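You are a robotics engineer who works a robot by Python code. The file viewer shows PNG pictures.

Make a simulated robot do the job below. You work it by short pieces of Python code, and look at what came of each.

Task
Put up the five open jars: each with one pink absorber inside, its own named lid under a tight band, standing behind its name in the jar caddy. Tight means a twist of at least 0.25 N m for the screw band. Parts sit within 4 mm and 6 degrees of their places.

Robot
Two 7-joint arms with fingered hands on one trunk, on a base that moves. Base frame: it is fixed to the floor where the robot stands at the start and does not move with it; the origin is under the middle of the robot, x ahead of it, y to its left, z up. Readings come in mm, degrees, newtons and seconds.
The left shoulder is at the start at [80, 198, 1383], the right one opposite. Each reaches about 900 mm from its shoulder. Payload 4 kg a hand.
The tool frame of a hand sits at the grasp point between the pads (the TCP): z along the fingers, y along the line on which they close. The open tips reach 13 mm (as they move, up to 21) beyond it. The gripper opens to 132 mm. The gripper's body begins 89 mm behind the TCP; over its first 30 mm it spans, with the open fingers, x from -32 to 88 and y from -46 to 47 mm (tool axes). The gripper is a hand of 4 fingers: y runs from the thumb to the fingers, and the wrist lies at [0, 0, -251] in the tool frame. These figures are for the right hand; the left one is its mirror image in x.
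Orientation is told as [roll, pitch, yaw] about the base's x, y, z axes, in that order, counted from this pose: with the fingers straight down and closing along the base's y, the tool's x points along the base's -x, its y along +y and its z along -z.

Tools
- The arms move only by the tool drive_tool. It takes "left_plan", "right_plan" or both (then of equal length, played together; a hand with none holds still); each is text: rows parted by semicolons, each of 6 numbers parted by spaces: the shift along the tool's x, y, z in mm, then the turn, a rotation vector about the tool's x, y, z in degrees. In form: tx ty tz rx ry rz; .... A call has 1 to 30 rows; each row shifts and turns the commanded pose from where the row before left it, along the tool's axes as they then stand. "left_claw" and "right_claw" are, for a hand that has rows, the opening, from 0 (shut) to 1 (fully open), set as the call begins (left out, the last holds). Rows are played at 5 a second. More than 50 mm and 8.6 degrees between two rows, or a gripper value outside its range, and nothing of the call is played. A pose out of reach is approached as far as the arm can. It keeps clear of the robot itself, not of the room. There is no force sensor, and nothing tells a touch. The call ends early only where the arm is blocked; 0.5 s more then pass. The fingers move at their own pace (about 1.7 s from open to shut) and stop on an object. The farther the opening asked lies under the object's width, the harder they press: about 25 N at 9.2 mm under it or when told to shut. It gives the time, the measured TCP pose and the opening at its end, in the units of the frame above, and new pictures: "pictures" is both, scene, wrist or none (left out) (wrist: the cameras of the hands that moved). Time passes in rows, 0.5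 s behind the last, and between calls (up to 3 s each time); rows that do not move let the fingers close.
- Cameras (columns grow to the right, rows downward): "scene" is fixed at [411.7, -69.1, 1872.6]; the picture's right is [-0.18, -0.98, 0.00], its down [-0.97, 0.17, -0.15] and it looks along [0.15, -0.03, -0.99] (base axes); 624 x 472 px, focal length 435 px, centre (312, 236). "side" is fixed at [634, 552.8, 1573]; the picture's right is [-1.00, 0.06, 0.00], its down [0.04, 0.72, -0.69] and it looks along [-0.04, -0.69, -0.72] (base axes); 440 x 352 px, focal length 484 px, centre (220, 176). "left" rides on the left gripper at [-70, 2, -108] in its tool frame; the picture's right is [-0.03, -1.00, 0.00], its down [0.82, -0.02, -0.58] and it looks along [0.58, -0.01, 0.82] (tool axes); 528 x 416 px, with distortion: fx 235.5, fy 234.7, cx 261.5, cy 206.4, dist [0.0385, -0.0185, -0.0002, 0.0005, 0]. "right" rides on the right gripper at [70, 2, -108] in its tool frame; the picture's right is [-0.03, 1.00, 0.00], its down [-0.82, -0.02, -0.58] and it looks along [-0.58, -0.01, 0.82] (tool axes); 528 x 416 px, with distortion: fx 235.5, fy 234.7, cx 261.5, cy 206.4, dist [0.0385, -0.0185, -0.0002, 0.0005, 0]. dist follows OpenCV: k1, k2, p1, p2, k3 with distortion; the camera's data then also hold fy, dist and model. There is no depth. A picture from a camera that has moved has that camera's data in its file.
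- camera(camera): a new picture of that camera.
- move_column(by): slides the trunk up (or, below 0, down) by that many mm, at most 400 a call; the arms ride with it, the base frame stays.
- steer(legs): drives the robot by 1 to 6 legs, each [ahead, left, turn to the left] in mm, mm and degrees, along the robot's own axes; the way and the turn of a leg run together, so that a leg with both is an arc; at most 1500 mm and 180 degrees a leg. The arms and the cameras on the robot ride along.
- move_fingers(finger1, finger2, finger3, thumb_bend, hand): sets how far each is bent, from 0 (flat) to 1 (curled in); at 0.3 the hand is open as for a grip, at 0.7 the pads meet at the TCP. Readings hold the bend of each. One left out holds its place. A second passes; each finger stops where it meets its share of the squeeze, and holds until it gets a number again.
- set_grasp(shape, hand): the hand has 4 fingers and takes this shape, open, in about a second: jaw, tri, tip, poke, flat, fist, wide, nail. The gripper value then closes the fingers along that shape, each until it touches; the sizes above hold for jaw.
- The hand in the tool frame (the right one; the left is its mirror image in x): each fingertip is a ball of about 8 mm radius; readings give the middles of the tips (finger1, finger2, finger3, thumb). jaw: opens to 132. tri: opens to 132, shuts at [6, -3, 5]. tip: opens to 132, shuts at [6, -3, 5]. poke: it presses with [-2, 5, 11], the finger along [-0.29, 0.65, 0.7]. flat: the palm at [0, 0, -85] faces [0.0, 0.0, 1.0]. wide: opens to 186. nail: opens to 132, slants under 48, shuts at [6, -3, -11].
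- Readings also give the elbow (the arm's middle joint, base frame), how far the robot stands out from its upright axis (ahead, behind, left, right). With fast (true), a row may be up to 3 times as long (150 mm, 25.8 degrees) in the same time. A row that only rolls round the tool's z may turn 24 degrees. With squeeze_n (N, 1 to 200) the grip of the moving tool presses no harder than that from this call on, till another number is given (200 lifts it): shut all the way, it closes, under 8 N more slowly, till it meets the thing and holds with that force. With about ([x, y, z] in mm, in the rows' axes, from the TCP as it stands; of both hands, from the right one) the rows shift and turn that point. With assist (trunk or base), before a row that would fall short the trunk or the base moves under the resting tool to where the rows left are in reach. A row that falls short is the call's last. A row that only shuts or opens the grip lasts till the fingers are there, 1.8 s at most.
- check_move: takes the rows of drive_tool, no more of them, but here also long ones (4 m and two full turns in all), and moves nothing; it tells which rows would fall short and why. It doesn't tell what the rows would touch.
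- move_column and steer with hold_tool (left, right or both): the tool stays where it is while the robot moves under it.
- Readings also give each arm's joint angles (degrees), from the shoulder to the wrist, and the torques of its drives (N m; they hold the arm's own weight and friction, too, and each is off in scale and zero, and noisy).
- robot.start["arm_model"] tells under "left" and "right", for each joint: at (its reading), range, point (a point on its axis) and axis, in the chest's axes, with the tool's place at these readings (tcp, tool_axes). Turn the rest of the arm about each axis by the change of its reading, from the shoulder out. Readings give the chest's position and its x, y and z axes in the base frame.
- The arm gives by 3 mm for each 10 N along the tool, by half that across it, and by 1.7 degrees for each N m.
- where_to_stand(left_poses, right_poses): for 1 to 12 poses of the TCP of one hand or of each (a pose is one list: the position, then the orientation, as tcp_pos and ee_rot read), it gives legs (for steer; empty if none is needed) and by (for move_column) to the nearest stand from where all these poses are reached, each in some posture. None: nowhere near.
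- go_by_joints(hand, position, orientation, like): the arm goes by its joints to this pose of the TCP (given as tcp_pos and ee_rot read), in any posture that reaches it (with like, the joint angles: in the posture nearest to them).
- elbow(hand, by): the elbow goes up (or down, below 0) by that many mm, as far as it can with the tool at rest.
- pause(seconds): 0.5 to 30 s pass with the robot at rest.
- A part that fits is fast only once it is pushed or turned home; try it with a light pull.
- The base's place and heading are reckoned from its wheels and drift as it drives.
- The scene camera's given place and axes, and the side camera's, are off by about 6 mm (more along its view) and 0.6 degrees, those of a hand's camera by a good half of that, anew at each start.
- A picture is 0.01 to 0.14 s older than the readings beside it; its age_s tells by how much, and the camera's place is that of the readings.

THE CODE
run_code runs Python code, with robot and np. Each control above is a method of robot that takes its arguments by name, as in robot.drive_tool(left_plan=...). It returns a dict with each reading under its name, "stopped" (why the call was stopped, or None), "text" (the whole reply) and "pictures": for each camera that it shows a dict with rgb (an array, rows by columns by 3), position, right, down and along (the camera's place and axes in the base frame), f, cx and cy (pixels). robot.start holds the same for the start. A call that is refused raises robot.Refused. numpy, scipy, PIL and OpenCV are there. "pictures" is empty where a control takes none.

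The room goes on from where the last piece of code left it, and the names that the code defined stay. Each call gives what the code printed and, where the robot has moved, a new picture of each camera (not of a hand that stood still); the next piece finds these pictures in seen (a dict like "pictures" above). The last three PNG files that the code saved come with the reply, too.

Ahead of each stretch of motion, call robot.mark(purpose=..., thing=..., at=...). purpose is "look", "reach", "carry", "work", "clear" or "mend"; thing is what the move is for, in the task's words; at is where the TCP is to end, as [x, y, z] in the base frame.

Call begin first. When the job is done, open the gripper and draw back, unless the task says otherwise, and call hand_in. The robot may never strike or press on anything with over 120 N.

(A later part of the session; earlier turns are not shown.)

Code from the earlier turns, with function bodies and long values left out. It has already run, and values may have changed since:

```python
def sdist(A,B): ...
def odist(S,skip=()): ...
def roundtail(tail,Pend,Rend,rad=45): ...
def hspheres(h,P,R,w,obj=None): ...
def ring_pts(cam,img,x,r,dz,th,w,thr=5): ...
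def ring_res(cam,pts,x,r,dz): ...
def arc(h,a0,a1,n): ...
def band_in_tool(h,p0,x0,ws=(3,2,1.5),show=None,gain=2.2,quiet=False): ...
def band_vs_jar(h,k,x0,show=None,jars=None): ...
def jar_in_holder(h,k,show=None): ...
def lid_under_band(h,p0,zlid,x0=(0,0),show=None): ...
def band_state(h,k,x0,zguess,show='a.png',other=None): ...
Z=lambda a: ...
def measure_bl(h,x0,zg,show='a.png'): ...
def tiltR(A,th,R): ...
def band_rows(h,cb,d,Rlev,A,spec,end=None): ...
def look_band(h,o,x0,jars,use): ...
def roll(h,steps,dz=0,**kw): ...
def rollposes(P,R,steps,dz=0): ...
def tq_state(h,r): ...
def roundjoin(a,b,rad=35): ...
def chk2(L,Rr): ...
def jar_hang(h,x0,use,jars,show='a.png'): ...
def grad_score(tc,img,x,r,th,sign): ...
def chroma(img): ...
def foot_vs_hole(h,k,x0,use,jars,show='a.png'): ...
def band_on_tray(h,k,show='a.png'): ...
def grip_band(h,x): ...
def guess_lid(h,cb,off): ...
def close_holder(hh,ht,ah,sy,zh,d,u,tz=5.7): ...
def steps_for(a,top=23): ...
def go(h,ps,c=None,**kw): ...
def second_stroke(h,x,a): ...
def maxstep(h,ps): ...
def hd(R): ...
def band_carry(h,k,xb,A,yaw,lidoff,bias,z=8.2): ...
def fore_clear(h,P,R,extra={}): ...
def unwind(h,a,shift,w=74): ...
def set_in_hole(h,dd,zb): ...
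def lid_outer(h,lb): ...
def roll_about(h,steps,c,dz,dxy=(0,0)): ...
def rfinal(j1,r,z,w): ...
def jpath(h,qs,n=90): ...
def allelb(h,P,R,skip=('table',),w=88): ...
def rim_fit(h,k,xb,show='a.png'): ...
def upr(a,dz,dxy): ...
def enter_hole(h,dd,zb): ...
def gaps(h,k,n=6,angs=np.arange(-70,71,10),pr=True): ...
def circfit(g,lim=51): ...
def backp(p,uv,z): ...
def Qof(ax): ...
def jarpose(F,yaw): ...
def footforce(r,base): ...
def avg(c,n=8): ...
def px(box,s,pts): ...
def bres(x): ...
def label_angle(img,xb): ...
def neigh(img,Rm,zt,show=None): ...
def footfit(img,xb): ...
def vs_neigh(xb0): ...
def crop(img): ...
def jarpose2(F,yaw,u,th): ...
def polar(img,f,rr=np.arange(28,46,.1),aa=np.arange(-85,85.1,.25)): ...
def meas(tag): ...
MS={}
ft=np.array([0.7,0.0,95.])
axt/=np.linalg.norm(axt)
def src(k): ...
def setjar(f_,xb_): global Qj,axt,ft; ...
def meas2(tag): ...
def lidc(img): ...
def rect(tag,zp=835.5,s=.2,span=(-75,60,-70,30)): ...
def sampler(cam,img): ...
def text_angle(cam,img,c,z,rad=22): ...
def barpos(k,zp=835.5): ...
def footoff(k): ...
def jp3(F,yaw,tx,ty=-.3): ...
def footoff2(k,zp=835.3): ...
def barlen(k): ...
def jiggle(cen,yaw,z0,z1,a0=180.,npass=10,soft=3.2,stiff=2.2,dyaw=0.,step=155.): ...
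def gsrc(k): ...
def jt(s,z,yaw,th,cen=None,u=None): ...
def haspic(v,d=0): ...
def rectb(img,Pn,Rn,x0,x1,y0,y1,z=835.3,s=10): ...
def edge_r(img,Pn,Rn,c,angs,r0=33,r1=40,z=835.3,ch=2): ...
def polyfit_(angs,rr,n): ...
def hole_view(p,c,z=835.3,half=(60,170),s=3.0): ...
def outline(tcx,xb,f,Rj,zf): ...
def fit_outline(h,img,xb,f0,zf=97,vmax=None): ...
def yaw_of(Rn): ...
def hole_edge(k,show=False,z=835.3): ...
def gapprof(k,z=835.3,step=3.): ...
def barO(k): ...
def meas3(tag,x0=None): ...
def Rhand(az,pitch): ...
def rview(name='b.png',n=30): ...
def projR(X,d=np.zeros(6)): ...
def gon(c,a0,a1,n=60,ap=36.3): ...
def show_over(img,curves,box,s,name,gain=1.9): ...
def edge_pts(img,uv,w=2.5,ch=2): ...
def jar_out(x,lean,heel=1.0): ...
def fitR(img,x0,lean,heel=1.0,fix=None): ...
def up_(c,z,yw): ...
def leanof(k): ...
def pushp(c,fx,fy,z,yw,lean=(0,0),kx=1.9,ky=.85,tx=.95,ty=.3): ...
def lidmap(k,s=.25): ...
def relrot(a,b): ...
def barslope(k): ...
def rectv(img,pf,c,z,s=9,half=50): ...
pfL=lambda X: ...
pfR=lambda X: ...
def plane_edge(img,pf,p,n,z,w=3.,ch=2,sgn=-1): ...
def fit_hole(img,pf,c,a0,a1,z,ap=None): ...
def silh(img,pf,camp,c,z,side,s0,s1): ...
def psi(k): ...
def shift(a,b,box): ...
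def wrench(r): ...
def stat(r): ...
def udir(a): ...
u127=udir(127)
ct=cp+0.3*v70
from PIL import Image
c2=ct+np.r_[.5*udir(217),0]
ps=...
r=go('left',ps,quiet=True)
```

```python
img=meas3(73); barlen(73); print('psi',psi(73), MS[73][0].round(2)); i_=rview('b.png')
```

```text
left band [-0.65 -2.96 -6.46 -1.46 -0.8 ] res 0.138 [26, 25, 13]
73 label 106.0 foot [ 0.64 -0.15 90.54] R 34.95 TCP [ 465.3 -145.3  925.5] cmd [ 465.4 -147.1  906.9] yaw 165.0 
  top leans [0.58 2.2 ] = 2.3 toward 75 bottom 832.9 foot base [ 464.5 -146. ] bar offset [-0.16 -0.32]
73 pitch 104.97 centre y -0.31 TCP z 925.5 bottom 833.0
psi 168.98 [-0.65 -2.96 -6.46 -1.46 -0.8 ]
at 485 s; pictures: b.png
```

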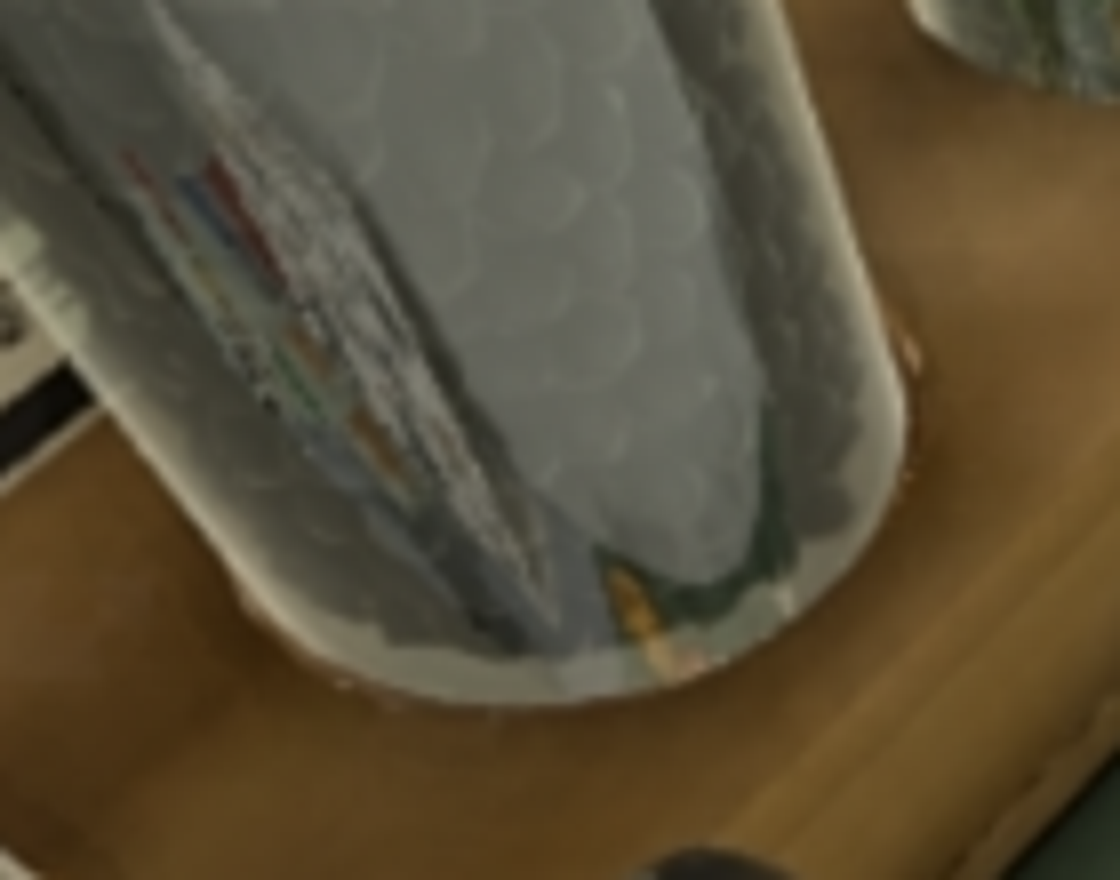

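```python
import io,contextlib
def barl(k):
    R_i,xs,ys=rect(k,zp=835.3,span=(-60,-36,-70,70)); b=R_i[...,2]
    pr=b[(ys>-40)&(ys<0)].mean(0); w=np.clip(np.percentile(pr,50)*.7-pr,0,None); xb_=w@xs/w.sum(); d=np.gradient(b[:,np.abs(xs-xb_)<1.5].mean(1))
    def e(lo,hi,s): m=(ys>lo)&(ys<hi); g=s*d[m]; w=np.clip(g-.3*g.max(),0,None); return w@ys[m]/w.sum()
    a=(e(-52,-43,-1)+e(-62,-52,1))/2; c=(e(43,52,1)+e(52,62,-1))/2; L=c-a; hc=(MS[k][4][2]+108-835.3)*105/L
    return 835.3+hc-108-MS[k][0][2]-99
for k in sorted(MS):
    try:
        xb,f,_,img,Pn,Rn=MS[k]; ax=f-xb[:3]; ax=Rn@ax/np.linalg.norm(ax); lean=-np.degrees(ax[:2])
        with contextlib.redirect_stdout(io.StringIO()):
            try: o=barO(k)
            except Exception: o=np.array([np.nan]*2)
            try: ps_=psi(k)
            except Exception: ps_=np.nan
            try: bl=barl(k)
            except Exception: bl=np.nan
        bt=(Pn+Rn@(f+[0,0,2]))[2]
        e307=bt+35*np.radians(lean@u127); e127=bt-35*np.radians(lean@u127)
        print(f'{k:3d} hy {yaw_of(Rn):6.1f} psi {ps_:6.1f} m18 {ps_%18:4.1f} lean {np.linalg.norm(lean):4.1f}@{np.degrees(np.arctan2(lean[1],lean[0]))%360:4.0f} bot {bt:6.1f} barbot {bl:6.1f} e307 {e307:6.1f} e127 {e127:6.1f} bar {o[0]:5.2f} {o[1]:5.2f} reach {o@u127:5.2f} acr {o@udir(37):5.2f} bz {xb[2]:5.1f}')
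    except Exception as e: print(k,'err',e)
```

```text
19 hy  288.3 psi    nan m18  nan lean  0.6@ 223 bot  833.6 barbot  833.3 e307  833.6 e127  833.7 bar  0.67 -0.02 reach -0.42 acr  0.52 bz  -2.9
 20 hy  288.1 psi    nan m18  nan lean  0.4@ 208 bot  833.0 barbot  832.3 e307  833.1 e127  833.0 bar  0.36 -0.32 reach -0.47 acr  0.10 bz  -3.1
 21 hy  283.9 psi    nan m18  nan lean  0.4@ 213 bot  832.5 barbot  830.7 e307  832.5 e127  832.5 bar  0.32 -0.03 reach -0.22 acr  0.24 bz  -3.0
 22 hy  284.8 psi    nan m18  nan lean  0.9@ 140 bot  833.1 barbot  836.0 e307  833.7 e127  832.6 bar -0.05 -0.92 reach -0.70 acr -0.59 bz  -2.5
 23 hy  283.3 psi    nan m18  nan lean  4.3@ 105 bot  832.4 barbot  835.9 e307  834.8 e127  829.9 bar  0.50  0.04 reach -0.27 acr  0.43 bz  -2.0
 24 hy  282.9 psi    nan m18  nan lean  2.1@ 125 bot  830.9 barbot  831.0 e307  832.2 e127  829.6 bar  0.28  0.13 reach -0.07 acr  0.30 bz  -2.3
 25 hy  280.9 psi    nan m18  nan lean  0.4@ 135 bot  831.1 barbot  832.0 e307  831.3 e127  830.8 bar  0.29 -0.24 reach -0.36 acr  0.09 bz  -2.5
 26 hy  280.9 psi    nan m18  nan lean  0.5@ 129 bot  828.3 barbot  825.4 e307  828.6 e127  827.9 bar -0.57 -0.11 reach  0.26 acr -0.52 bz  -2.9
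 27 hy  280.7 psi    nan m18  nan lean  0.6@ 190 bot  830.6 barbot  834.0 e307  830.8 e127  830.4 bar  0.17 -0.24 reach -0.29 acr -0.01 bz  -3.9
 28 hy  275.1 psi    nan m18  nan lean  0.4@ 147 bot  830.2 barbot  835.6 e307  830.5 e127  830.0 bar  0.11 -0.42 reach -0.40 acr -0.16 bz  -2.7
 30 hy  278.1 psi    nan m18  nan lean  0.9@  87 bot  834.7 barbot  833.2 e307  835.2 e127  834.3 bar  0.35  0.37 reach  0.09 acr  0.50 bz  -2.4
 31 hy  232.1 psi  232.6 m18 16.6 lean  0.7@ 261 bot  835.0 barbot  835.0 e307  834.7 e127  835.3 bar -1.68  1.27 reach  2.03 acr -0.58 bz  -2.6
 32 hy  229.8 psi  230.7 m18 14.7 lean  0.8@ 159 bot  832.3 barbot  835.2 e307  832.7 e127  831.9 bar -0.03  0.41 reach  0.35 acr  0.22 bz  -3.7
 33 hy  224.6 psi  226.5 m18 10.5 lean  1.7@ 108 bot  831.5 barbot  833.0 e307  832.5 e127  830.5 bar -0.93 -0.83 reach -0.11 acr -1.24 bz  -2.7
 34 hy  226.3 psi  227.1 m18 11.1 lean  1.7@ 139 bot  833.1 barbot  837.4 e307  834.1 e127  832.1 bar -0.68 -0.66 reach -0.12 acr -0.95 bz  -2.8
 35 hy  243.4 psi  244.1 m18 10.1 lean  1.0@ 215 bot  841.2 barbot    nan e307  841.2 e127  841.2 bar  1.01  1.30 reach  0.43 acr  1.58 bz  -2.7
 36 hy  243.3 psi  244.2 m18 10.2 lean  0.3@ 215 bot  834.7 barbot    nan e307  834.7 e127  834.7 bar  0.30  0.83 reach  0.49 acr  0.74 bz  -2.8
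 37 hy  243.3 psi  244.3 m18 10.3 lean  0.3@ 203 bot  832.6 barbot  831.6 e307  832.7 e127  832.6 bar -0.46 -0.90 reach -0.44 acr -0.91 bz  -3.2
 38 hy  243.2 psi  244.4 m18 10.4 lean  0.2@ 189 bot  833.0 barbot  832.0 e307  833.1 e127  833.0 bar -0.64 -1.09 reach -0.49 acr -1.17 bz  -3.7
 39 hy  243.6 psi  244.1 m18 10.1 lean  6.7@ 357 bot  832.4 barbot    nan e307  829.8 e127  835.0 bar -1.00 -0.17 reach  0.47 acr -0.90 bz  -3.3
 40 hy  243.4 psi  244.8 m18 10.8 lean  2.1@ 315 bot  833.7 barbot  838.5 e307  832.5 e127  834.9 bar -0.95 -0.65 reach  0.05 acr -1.15 bz  -3.9
 41 hy  213.9 psi  214.6 m18 16.6 lean  0.8@ 299 bot  839.6 barbot  837.9 e307  839.1 e127  840.0 bar -2.86  0.65 reach  2.24 acr -1.89 bz  -3.3
 42 hy  214.0 psi  214.6 m18 16.6 lean  0.1@ 292 bot  834.7 barbot  833.1 e307  834.6 e127  834.8 bar  0.45  0.57 reach  0.18 acr  0.71 bz  -3.3
 43 hy  210.4 psi  211.3 m18 13.3 lean  0.6@ 211 bot  831.6 barbot  831.4 e307  831.6 e127  831.5 bar  0.62  0.88 reach  0.33 acr  1.03 bz  -4.6
 44 hy  210.3 psi  211.1 m18 13.1 lean  0.8@ 183 bot  832.4 barbot  831.0 e307  832.7 e127  832.2 bar  0.23  0.91 reach  0.59 acr  0.73 bz  -4.7
 45 hy  201.7 psi  202.3 m18  4.3 lean  6.0@ 294 bot  831.9 barbot  830.7 e307  828.4 e127  835.5 bar -0.66  1.14 reach  1.31 acr  0.16 bz  -4.1
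 46 hy  201.8 psi  202.5 m18  4.5 lean  7.1@ 294 bot  832.9 barbot  830.1 e307  828.7 e127  837.2 bar -1.24  0.48 reach  1.13 acr -0.70 bz  -4.0
 47 hy  201.5 psi  202.2 m18  4.2 lean  3.0@ 319 bot  831.7 barbot  832.2 e307  830.0 e127  833.5 bar -1.45 -0.33 reach  0.61 acr -1.35 bz  -5.3
 48 hy  201.6 psi  202.2 m18  4.2 lean  2.3@ 306 bot  834.9 barbot  832.8 e307  833.5 e127  836.3 bar -1.60 -0.09 reach  0.90 acr -1.33 bz  -6.8
 49 hy  201.6 psi  202.3 m18  4.3 lean  2.7@ 313 bot  834.1 barbot  832.0 e307  832.5 e127  835.7 bar -1.57 -0.04 reach  0.92 acr -1.28 bz  -6.4
 50 hy  201.6 psi  202.8 m18  4.8 lean  3.7@ 313 bot  832.6 barbot  832.0 e307  830.3 e127  834.8 bar -1.62 -0.42 reach  0.65 acr -1.55 bz  -2.2
 51 hy  197.2 psi  198.0 m18  0.0 lean  0.3@  88 bot  835.2 barbot  833.6 e307  835.4 e127  835.0 bar  0.20  0.66 reach  0.41 acr  0.55 bz  -2.0
 52 hy  186.5 psi  188.0 m18  8.0 lean  0.3@ 345 bot  831.9 barbot  830.6 e307  831.7 e127  832.0 bar -0.70 -0.26 reach  0.22 acr -0.72 bz  -1.6
 53 hy  178.5 psi  186.0 m18  6.0 lean  0.1@  76 bot  829.7 barbot  830.6 e307  829.8 e127  829.7 bar -0.22 -0.19 reach -0.02 acr -0.29 bz  -1.6
 54 hy  182.3 psi  186.4 m18  6.4 lean  0.4@ 194 bot  831.8 barbot  830.2 e307  831.9 e127  831.7 bar -0.40  0.20 reach  0.40 acr -0.20 bz  -1.9
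 55 hy  184.5 psi  188.1 m18  8.1 lean  0.4@ 143 bot  831.3 barbot  830.5 e307  831.5 e127  831.1 bar -0.60 -0.34 reach  0.09 acr -0.68 bz  -1.6
 56 hy  185.7 psi  188.6 m18  8.6 lean  0.4@ 123 bot  831.5 barbot  830.4 e307  831.8 e127  831.2 bar -0.53 -0.23 reach  0.13 acr -0.56 bz  -1.6
 57 hy  183.3 psi  188.0 m18  8.0 lean  0.4@ 141 bot  831.7 barbot  830.0 e307  832.0 e127  831.5 bar -0.72  0.11 reach  0.52 acr -0.51 bz  -2.3
 58 hy  183.5 psi  187.8 m18  7.8 lean  0.8@ 125 bot  831.3 barbot  830.0 e307  831.8 e127  830.8 bar -0.61 -0.16 reach  0.24 acr -0.58 bz  -1.4
 59 hy  181.2 psi  187.2 m18  7.2 lean  0.7@ 162 bot  832.1 barbot  830.0 e307  832.4 e127  831.7 bar -0.74  0.10 reach  0.52 acr -0.53 bz  -2.4
 60 hy  174.8 psi  180.4 m18  0.4 lean  0.3@ 160 bot  834.6 barbot  832.4 e307  834.8 e127  834.4 bar  0.62  1.01 reach  0.43 acr  1.11 bz  -2.1
 61 hy  168.4 psi  173.4 m18 11.4 lean  0.8@ 176 bot  834.4 barbot  833.5 e307  834.7 e127  834.1 bar -0.71 -0.60 reach -0.06 acr -0.93 bz  -2.5
 62 hy  163.9 psi  168.8 m18  6.8 lean  1.5@ 146 bot  833.5 barbot  832.6 e307  834.4 e127  832.7 bar -0.31 -0.39 reach -0.13 acr -0.48 bz  -2.3
 63 hy  163.9 psi  168.3 m18  6.3 lean  0.9@ 153 bot  879.6 barbot  879.7 e307  880.1 e127  879.1 bar -0.28 -0.43 reach -0.17 acr -0.49 bz  -1.5
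 64 hy  163.9 psi  168.4 m18  6.4 lean  5.3@ 157 bot  842.2 barbot  841.0 e307  845.0 e127  839.4 bar  1.48  1.98 reach  0.69 acr  2.37 bz  -1.5
 65 hy  163.9 psi  168.4 m18  6.4 lean  4.9@ 158 bot  836.7 barbot  835.5 e307  839.2 e127  834.1 bar -1.53 -0.94 reach  0.16 acr -1.79 bz  -1.5
 66 hy  163.9 psi  168.4 m18  6.4 lean  4.8@ 158 bot  833.6 barbot  833.0 e307  836.2 e127  831.1 bar -0.17 -0.57 reach -0.36 acr -0.48 bz  -1.4
 67 hy  163.9 psi  168.4 m18  6.4 lean  4.8@ 152 bot  833.6 barbot  832.0 e307  836.3 e127  831.0 bar -1.09 -0.82 reach -0.00 acr -1.37 bz  -2.2
 68 hy  163.9 psi  168.4 m18  6.4 lean  4.9@ 153 bot  833.0 barbot  831.9 e307  835.6 e127  830.3 bar  0.60  0.47 reach  0.02 acr  0.76 bz  -2.1
 69 hy  164.0 psi  168.5 m18  6.5 lean  9.9@ 131 bot  830.6 barbot  828.0 e307  836.7 e127  824.5 bar  0.95 -0.13 reach -0.67 acr  0.68 bz  -2.2
 70 hy  164.0 psi  168.4 m18  6.4 lean  9.6@ 131 bot  829.7 barbot  827.3 e307  835.6 e127  823.9 bar  0.96 -0.14 reach -0.69 acr  0.68 bz  -2.3
 71 hy  165.0 psi  169.5 m18  7.5 lean  2.2@ 114 bot  834.1 barbot  833.6 e307  835.4 e127  832.8 bar  0.56  0.35 reach -0.06 acr  0.66 bz  -1.7
 72 hy  164.9 psi  169.2 m18  7.2 lean  1.5@ 104 bot  834.0 barbot  832.7 e307  834.8 e127  833.1 bar -0.33  0.05 reach  0.24 acr -0.23 bz  -3.7
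 73 hy  165.0 psi  169.0 m18  7.0 lean  2.3@  75 bot  832.9 barbot  833.0 e307  833.8 e127  832.1 bar -0.16 -0.32 reach -0.16 acr -0.32 bz  -6.5
at 485 s; pictures: none, as the robot has not moved
```

```python
robot.mark(purpose='work',thing='turn the black beans jar into its place in the jar caddy',at=[463,-146,926])
ps=[pushp(c2,*(1.5*u127),-16,165.0,0*u127,tx=.9),
    pushp(c2,*(2.0*u127),-9,165.0,0*u127,tx=.9),
    pushp(c2,*(2.5*u127),-6.5,164.6,0*u127,tx=.9)]
r=go('left',ps,quiet=True); stat(r); print(r['stopped'],r['left_grip_width'],r["left joints allow a turn about the tool's z of"],r['left_joint angles'])
```

```text
t 485.9 F [-1.3  0.5  6.5] Mz -0.01 z 928.7 ez 3.3 twist 0.02 yaw 164.5
None 58.6 [180.0, -180.0] [-42.4, -53.9, 83.4, 85.4, 69.4, -156.8, 5.7]
at 486 s; pictures: scene, right, side
```

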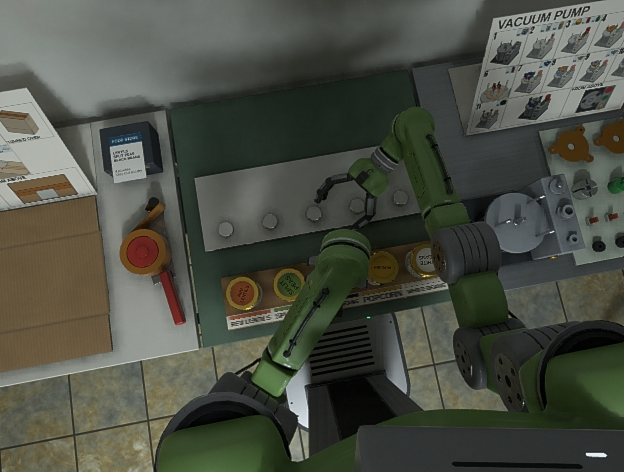

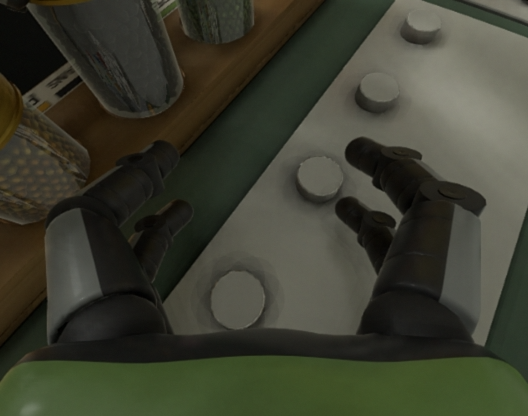

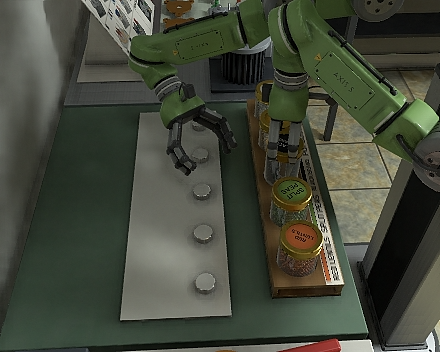

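```python
RV={73:i_}
img=meas3(74); barlen(74); print('psi',psi(74), MS[74][0].round(2)); RV[74]=rview('b.png'); print(ft,axt)
```

```text
left band [-0.23 -1.28 -3.75 -0.97  1.45] res 0.201 [30, 26, 12]
74 label 106.0 foot [ 3.54  0.47 93.25] R 34.94 TCP [ 463.5 -144.8  928.3] cmd [ 463.9 -145.2  925.4] yaw 164.6 
  top leans [0.23 1.84] = 1.9 toward 83 bottom 833.0 foot base [ 463.4 -146.6] bar offset [-0.09 -0.03]
74 pitch 105.43 centre y -0.25 TCP z 927.4 bottom 832.2
psi 168.53 [-0.23 -1.28 -3.75 -0.97  1.45]
[ 1.84995343 -1.12980966 95.        ] [ 0.01148725 -0.01571247  0.99981056]
at 486 s; pictures: b.png
```

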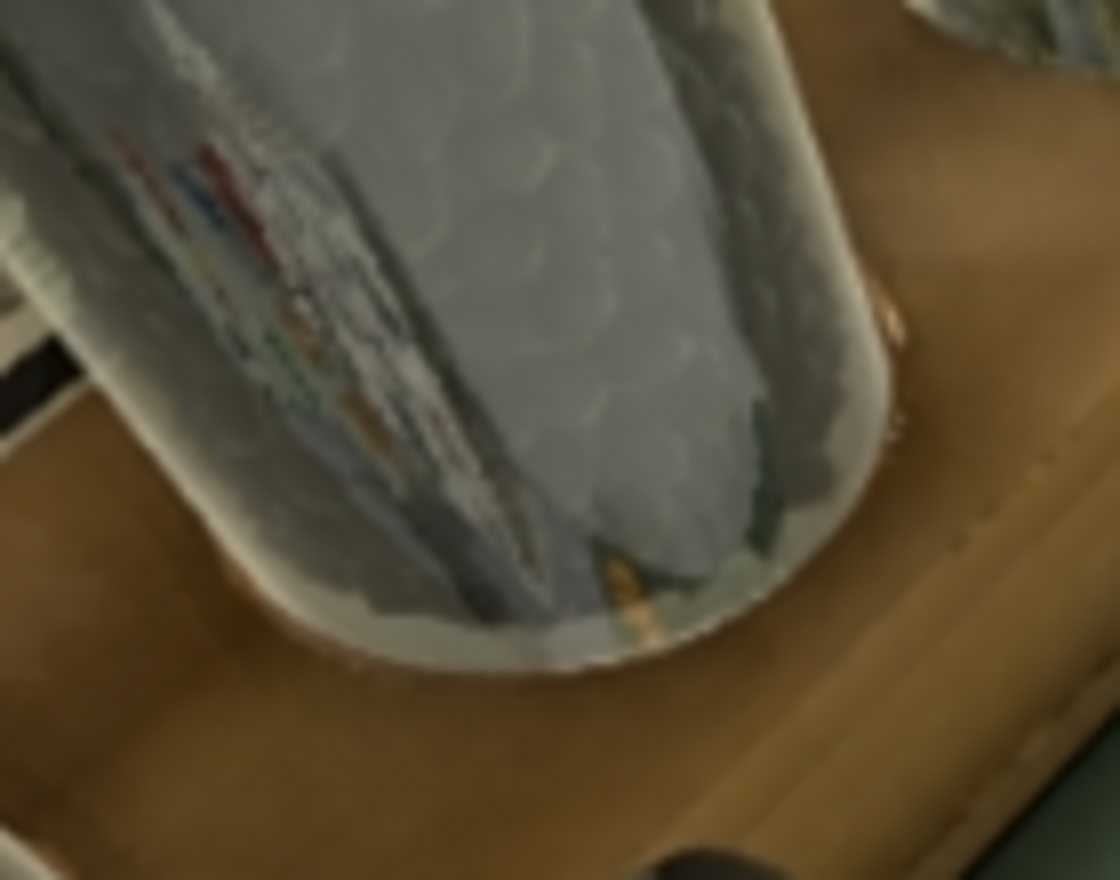

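```python
robot.mark(purpose='work',thing='turn the black beans jar into its place in the jar caddy',at=[463,-146,926])
ps=[pushp(c2,*(f*u127),z,yw,.5*u127,tx=.9) for f,z,yw in [(4,-5.8,165.5),(5.5,-5.3,166.6),(6.5,-5.3,167.4),(6.5,-5.3,166.8),(6.5,-5.3,166.1),(6.5,-5.3,165.4),(6.5,-5.3,164.8)]]
r=go('left',ps,quiet=True); stat(r); print(r['stopped'],r['left_grip_width'])
```

```text
t 487.6 F [ 3.4 -2.7  4.2] Mz 0.02 z 930.2 ez 3.8 twist -0.01 yaw 165.0
None 57.9
at 488 s; pictures: scene, side
```

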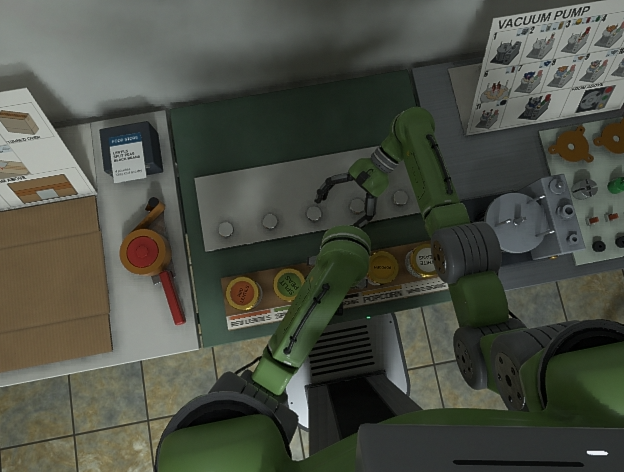

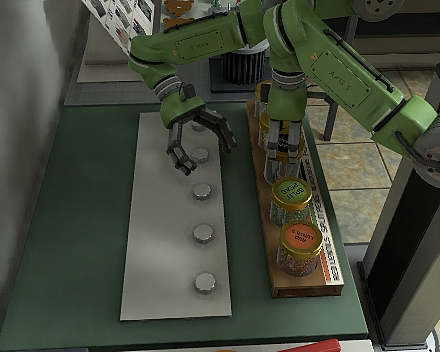

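```python
img=meas3(75); barlen(75); print('psi',psi(75), MS[75][0].round(2)); RV[75]=rview('b.png')
```

```text
left band [-0.55 -0.91 -3.94 -0.51  2.96] res 0.154 [26, 26, 9]
75 label 106.0 foot [ 7.2   0.63 93.06] R 34.66 TCP [ 461.9 -144.8  930.4] cmd [ 462.3 -143.4  926.4] yaw 165.0 
  top leans [-0.45  1.82] = 1.9 toward 104 bottom 835.1 foot base [ 462.6 -146.9] bar offset [-0.35  0.4 ]
75 pitch 106.25 centre y -0.22 TCP z 928.1 bottom 833.0
psi 168.81 [-0.55 -0.91 -3.94 -0.51  2.96]
at 488 s; pictures: b.png
```

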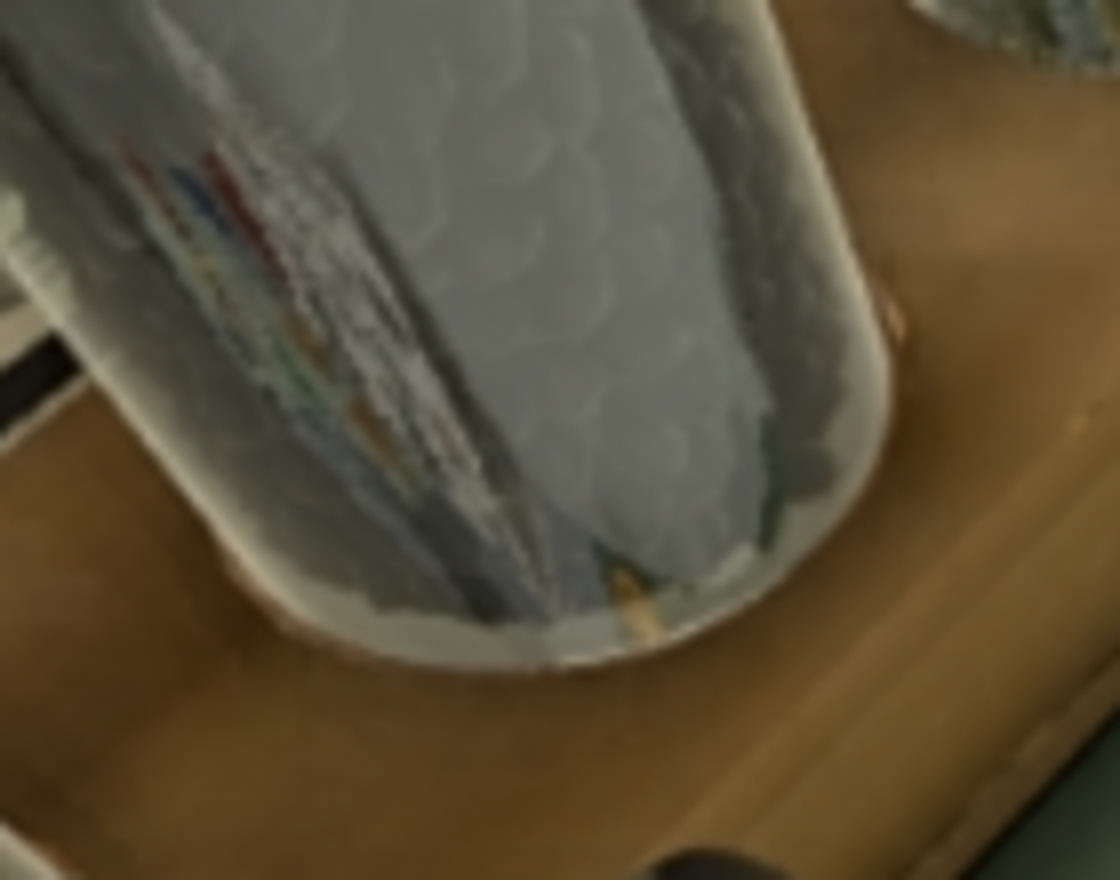

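```python
ln=.2*u127-.6*udir(37)
ps=[pushp(c2,*(6.5*u127),-6.2,yw,ln,tx=.9) for yw in np.arange(163.6,157.5,-1.2)]
r=go('left',ps,quiet=True); stat(r); print(r['stopped'],r['left_grip_width'],r['left_joint angles'])
```

```text
t 489.3 F [ 2.5 -4.2  4.3] Mz 0.55 z 927.3 ez 1.8 twist -0.54 yaw 158.5
None 57.8 [-42.6, -53.8, 85.9, 81.4, 72.2, -159.3, 2.1]
at 489 s; pictures: scene, left, side
```

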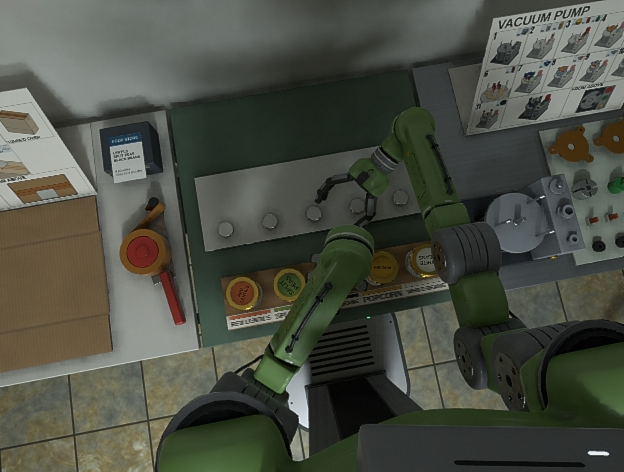

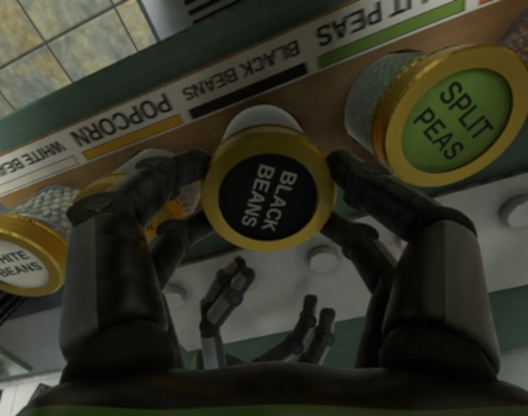

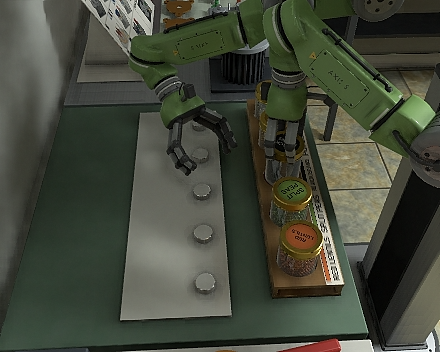

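```python
img=meas3(76); barlen(76); print('psi',psi(76), MS[76][0].round(2)); RV[76]=rview('b.png')
```

```text
left band [-0.15 -0.8  -3.1  -1.15  3.69] res 0.173 [29, 26, 10]
76 label 105.0 foot [ 7.36  0.64 93.9 ] R 35.36 TCP [ 461.8 -147.4  928. ] cmd [ 461.9 -144.3  925.5] yaw 158.4 
  top leans [0.19 1.54] = 1.5 toward 83 bottom 831.8 foot base [ 461.9 -149.3] bar offset [-1.97 -1.29]
76 pitch 105.78 centre y -1.68 TCP z 926.5 bottom 830.6
psi 163.08 [-0.15 -0.8  -3.1  -1.15  3.69]
at 489 s; pictures: b.png
```

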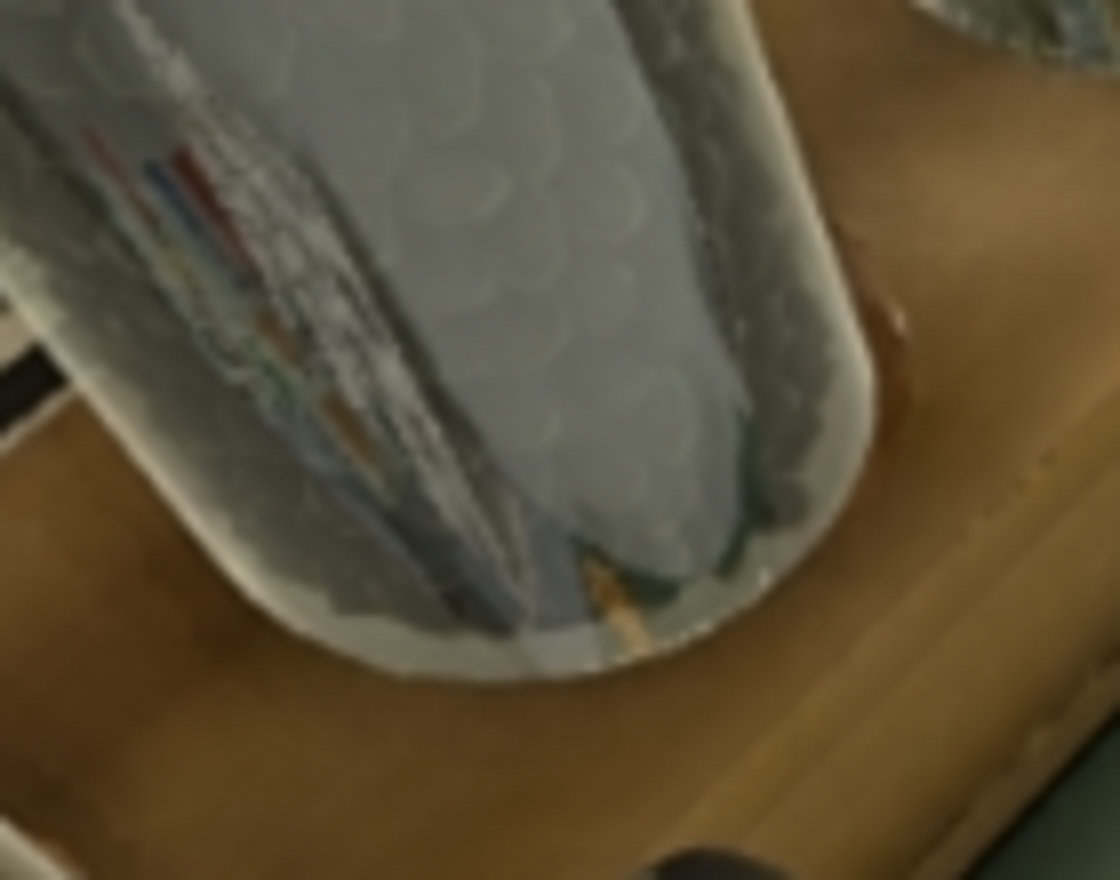

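```python
robot.mark(purpose='carry',thing='black beans jar into its place in the jar caddy',at=[463,-147,905])
ps=[pushp(c2,*(6.5*u127),-8.5,158.4,ln,tx=.9),pushp(c2,*(6.0*u127),-11.5,159.0,ln,tx=.9),pushp(c2,*(6.0*u127),-14,159.2,ln-.4*u127,tx=.9)]
r=go('left',ps,quiet=True); stat(r); print(r['stopped'],r['left_grip_width'],r['left_joint angles'])
```

```text
t 490.3 F [ 1.8 -2.4 19.5] Mz 0.11 z 925.8 ez 8.1 twist -0.1 yaw 159.6
None 57.9 [-42.9, -53.1, 85.4, 81.0, 71.2, -158.7, 2.7]
at 490 s; pictures: scene, side
```

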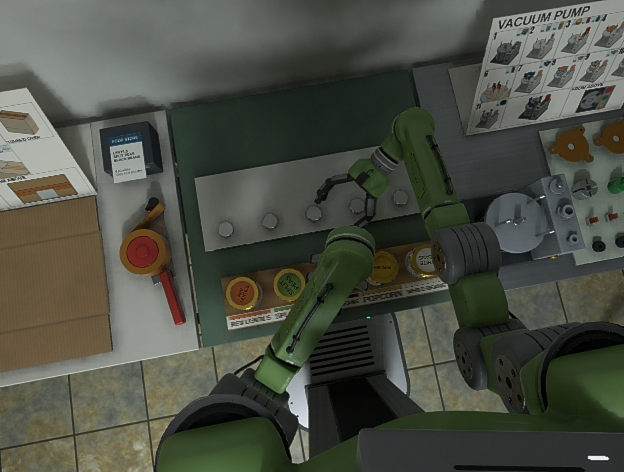

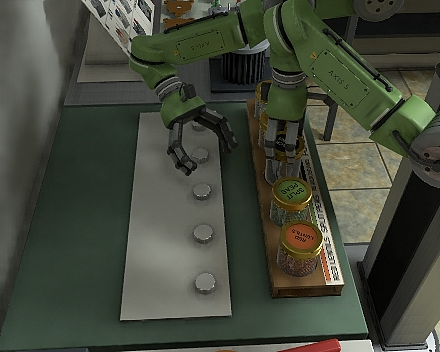

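```python
img=meas3(77); barlen(77); print('psi',psi(77), MS[77][0].round(2)); RV[77]=rview('b.png')
```

```text
left band [-0.36 -0.95 -4.2  -1.09  2.6 ] res 0.176 [29, 26, 8]
77 label 106.0 foot [ 6.23  0.53 92.8 ] R 35.39 TCP [ 461.6 -148.6  925.8] cmd [ 462.4 -145.   917.7] yaw 159.6 
  top leans [0.29 1.03] = 1.1 toward 75 bottom 830.8 foot base [ 461.4 -149.4] bar offset [-1.91 -1.51]
77 pitch 105.31 centre y -1.7 TCP z 925.2 bottom 830.4
psi 163.59 [-0.36 -0.95 -4.2  -1.09  2.6 ]
at 490 s; pictures: b.png
```

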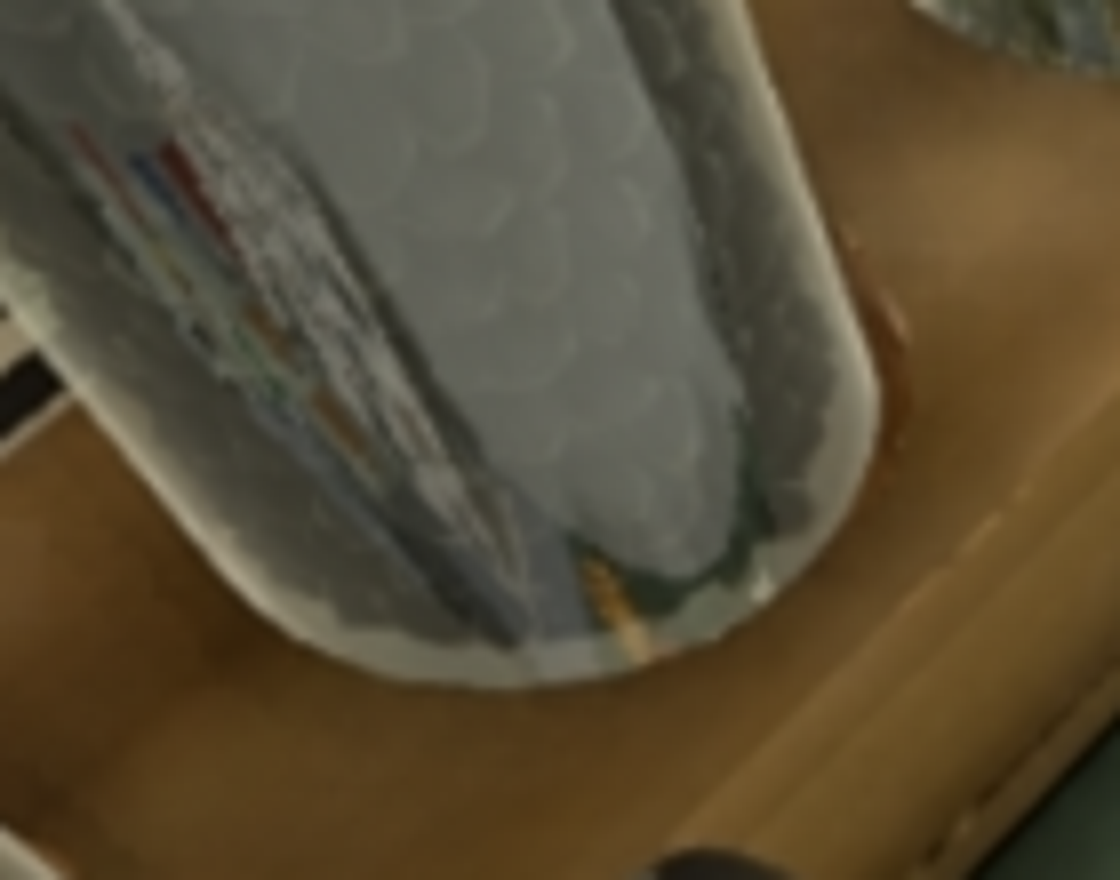

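```python
robot.mark(purpose='work',thing='turn the black beans jar into its place in the jar caddy',at=[463,-147,922])
ln2=-.3*u127-.6*udir(37)
ps=[pushp(c2,*(f*u127),z,yw,ln2,tx=.9) for f,z,yw in [(5,-11,159.8),(4.5,-10.3,160.5),(4.5,-10.3,161.2),(4.5,-10.3,161.9),(4.5,-10.3,162.6),(4.5,-10.3,163.3)]]
r=go('left',ps,quiet=True); stat(r); print(r['stopped'],r['left_grip_width'],r['left_joint angles'])
```

```text
t 491.8 F [ 2.3 -2.7 10.6] Mz -0.81 z 926.0 ez 4.5 twist 0.81 yaw 162.1
None 57.9 [-42.7, -53.6, 85.2, 82.1, 70.1, -157.3, 3.9]
at 492 s; pictures: scene, side
```

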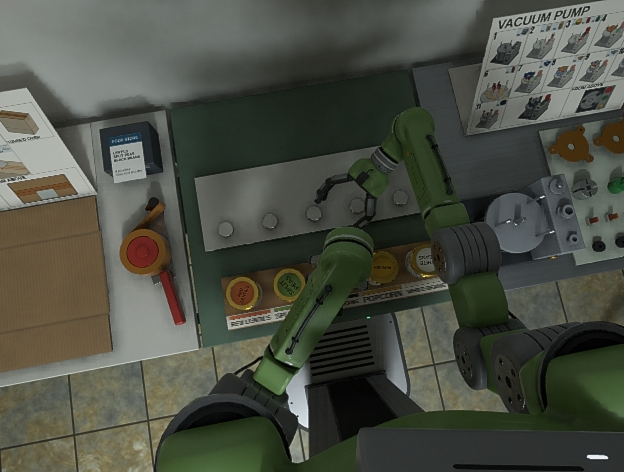

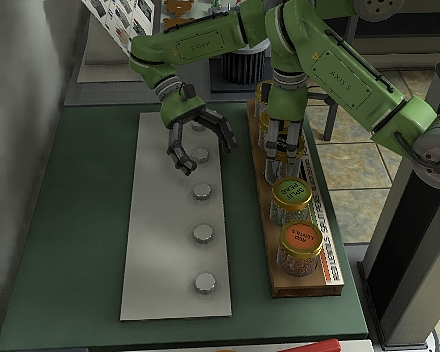

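```python
img=meas3(78); barlen(78); print('psi',psi(78), MS[78][0].round(2)); RV[78]=rview('b.png')
```

```text
left band [-0.19 -0.71 -3.93 -0.9   1.83] res 0.182 [28, 26, 10]
78 label 107.5 foot [ 5.33  0.37 93.07] R 35.41 TCP [ 462.5 -146.3  925.8] cmd [ 462.9 -145.6  921.5] yaw 162.0 
  top leans [0.24 0.98] = 1.0 toward 76 bottom 830.6 foot base [ 462.3 -147.2] bar offset [-1.86 -1.61]
78 pitch 105.11 centre y -1.66 TCP z 925.6 bottom 830.5
psi 164.35 [-0.19 -0.71 -3.93 -0.9   1.83]
at 492 s; pictures: b.png
```

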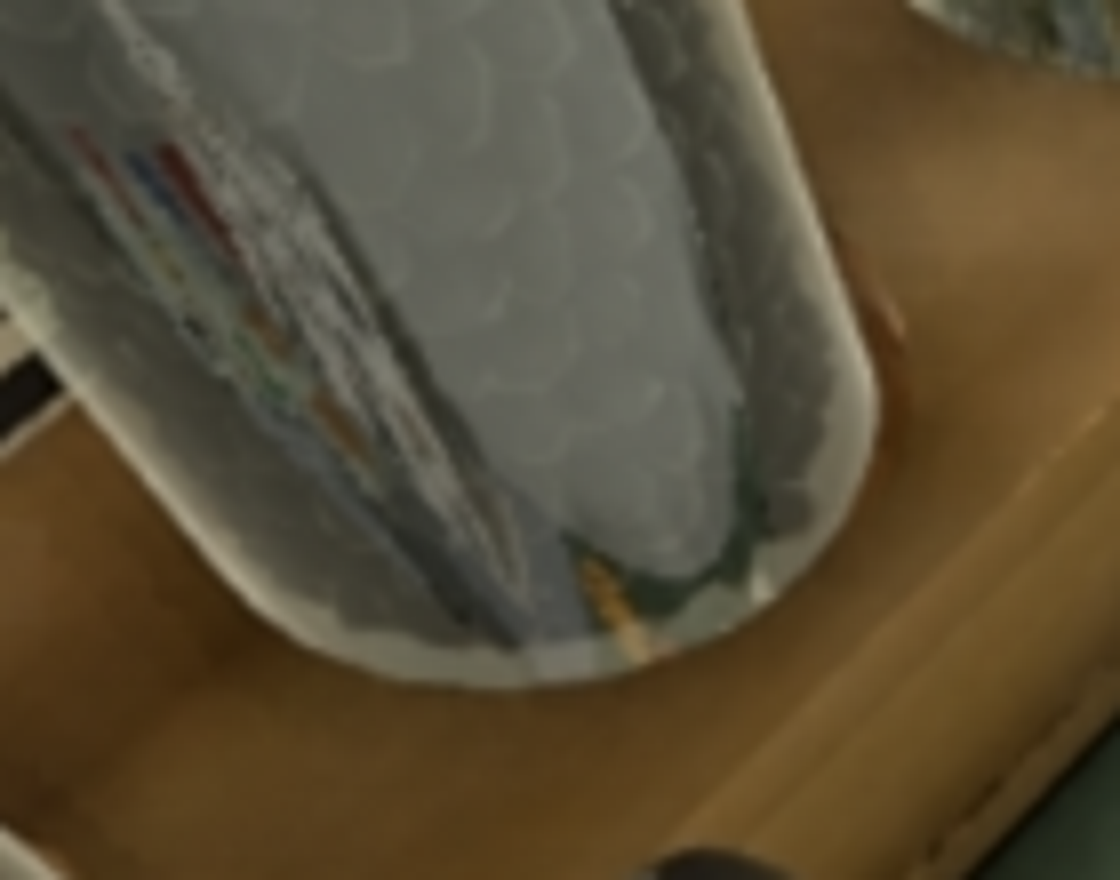

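```python
import cv2
def g_(i): return cv2.GaussianBlur(i.mean(2).astype(np.float32),(0,0),.7)
def lk(a,b,box):
    x0,y0,x1,y1=box; A=g_(a); B=g_(b); d=np.zeros(2)
    yy,xx=np.mgrid[y0:y1,x0:x1].astype(np.float32); T=A[y0:y1,x0:x1]; gy,gx=np.gradient(A); gx=gx[y0:y1,x0:x1].ravel(); gy=gy[y0:y1,x0:x1].ravel()
    from scipy.ndimage import map_coordinates as mc
    for _ in range(40):
        I=mc(B,[yy+d[1],xx+d[0]],order=3)
        M=np.c_[gx,gy,np.ones(gx.size),T.ravel()-T.mean()]; s=np.linalg.lstsq(M,(T-I).ravel(),rcond=None)[0]; d+=s[:2]
    return d
boxes={'beans':(128,70,162,98),'jarbot':(112,108,170,122),'Gjar':(190,5,250,45),'Yjar':(30,130,85,200),'label':(50,55,76,95)}
for a,b in [(73,74),(74,75),(75,76),(76,77),(77,78)]:
    print(a,b,{k:lk(RV[a],RV[b],v).round(2).tolist() for k,v in boxes.items()})
im=Image.fromarray(np.clip(RV[78]*1.9,0,255).astype(np.uint8)).crop((0,0,280,220)).resize((1120,880),Image.BICUBIC); im.save('b.png')
```

```text
73 74 {'beans': [-1.94, -3.76], 'jarbot': [-2.01, -3.85], 'Gjar': [-1.84, -2.89], 'Yjar': [-2.01, -4.65], 'label': [-1.4, -3.24]}
74 75 {'beans': [0.28, 0.16], 'jarbot': [-0.03, -0.42], 'Gjar': [0.31, -0.38], 'Yjar': [0.11, -0.37], 'label': [-0.07, -0.36]}
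75 76 {'beans': [-3.06, -0.41], 'jarbot': [-1.43, 1.2], 'Gjar': [0.3, -0.26], 'Yjar': [0.41, -0.3], 'label': [-1.7, 1.3]}
76 77 {'beans': [-0.0, 0.88], 'jarbot': [0.27, 0.9], 'Gjar': [0.1, 0.41], 'Yjar': [-0.26, 0.87], 'label': [-0.46, 0.83]}
77 78 {'beans': [-0.06, 0.25], 'jarbot': [0.02, 0.14], 'Gjar': [-0.17, 0.17], 'Yjar': [0.01, 0.04], 'label': [-0.03, 0.17]}
at 492 s; pictures: b.png
```

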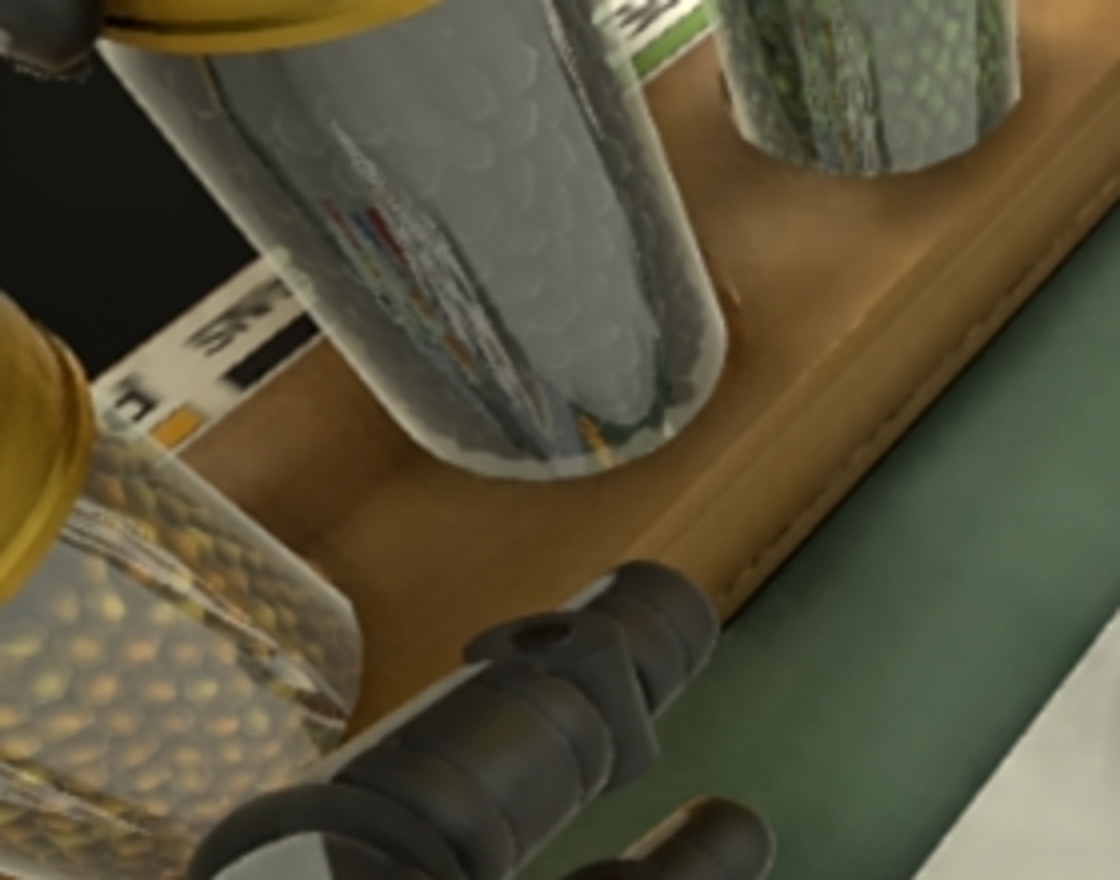

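```python
for a,b in [(73,74),(74,75),(75,76),(76,77),(77,78)]:
    print(a,b,{k:lk(RV[a],RV[b],v).round(2).tolist() for k,v in {'peg1':(290,150,345,210),'peg2':(350,65,405,120),'peg0':(205,265,270,330),'finger':(340,130,400,180),'Gfoot':(178,20,258,50),'Yfoot':(70,140,100,185)}.items()})
def cr(i,box=(88,72,192,130),s=11,gain=2.2):
    im=Image.fromarray(np.clip(i*gain,0,255).astype(np.uint8)).crop(box); return np.array(im.resize((im.width*s,im.height*s),Image.LANCZOS))
Image.fromarray(np.vstack([cr(RV[75]),cr(RV[76])])).save('b.png')
```

```text
73 74 {'peg1': [-1.95, -4.45], 'peg2': [-2.0, -3.76], 'peg0': [-2.82, -5.0], 'finger': [-0.0, 0.0], 'Gfoot': [-1.89, -3.02], 'Yfoot': [-1.02, -3.33]}
74 75 {'peg1': [0.33, -0.17], 'peg2': [0.24, -0.27], 'peg0': [0.2, -0.0], 'finger': [0.04, -0.01], 'Gfoot': [0.29, -0.34], 'Yfoot': [0.16, -0.31]}
75 76 {'peg1': [0.28, -0.15], 'peg2': [0.3, -0.14], 'peg0': [0.55, -0.15], 'finger': [-0.01, -0.0], 'Gfoot': [0.32, -0.21], 'Yfoot': [0.36, -0.31]}
76 77 {'peg1': [0.25, 0.89], 'peg2': [0.49, 0.78], 'peg0': [0.4, 1.12], 'finger': [0.0, -0.0], 'Gfoot': [0.12, 0.44], 'Yfoot': [-0.27, 0.75]}
77 78 {'peg1': [-0.18, -0.06], 'peg2': [-0.32, 0.03], 'peg0': [-0.34, -0.18], 'finger': [0.02, 0.01], 'Gfoot': [-0.17, 0.11], 'Yfoot': [-0.04, -0.01]}
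at 492 s; pictures: b.png
```

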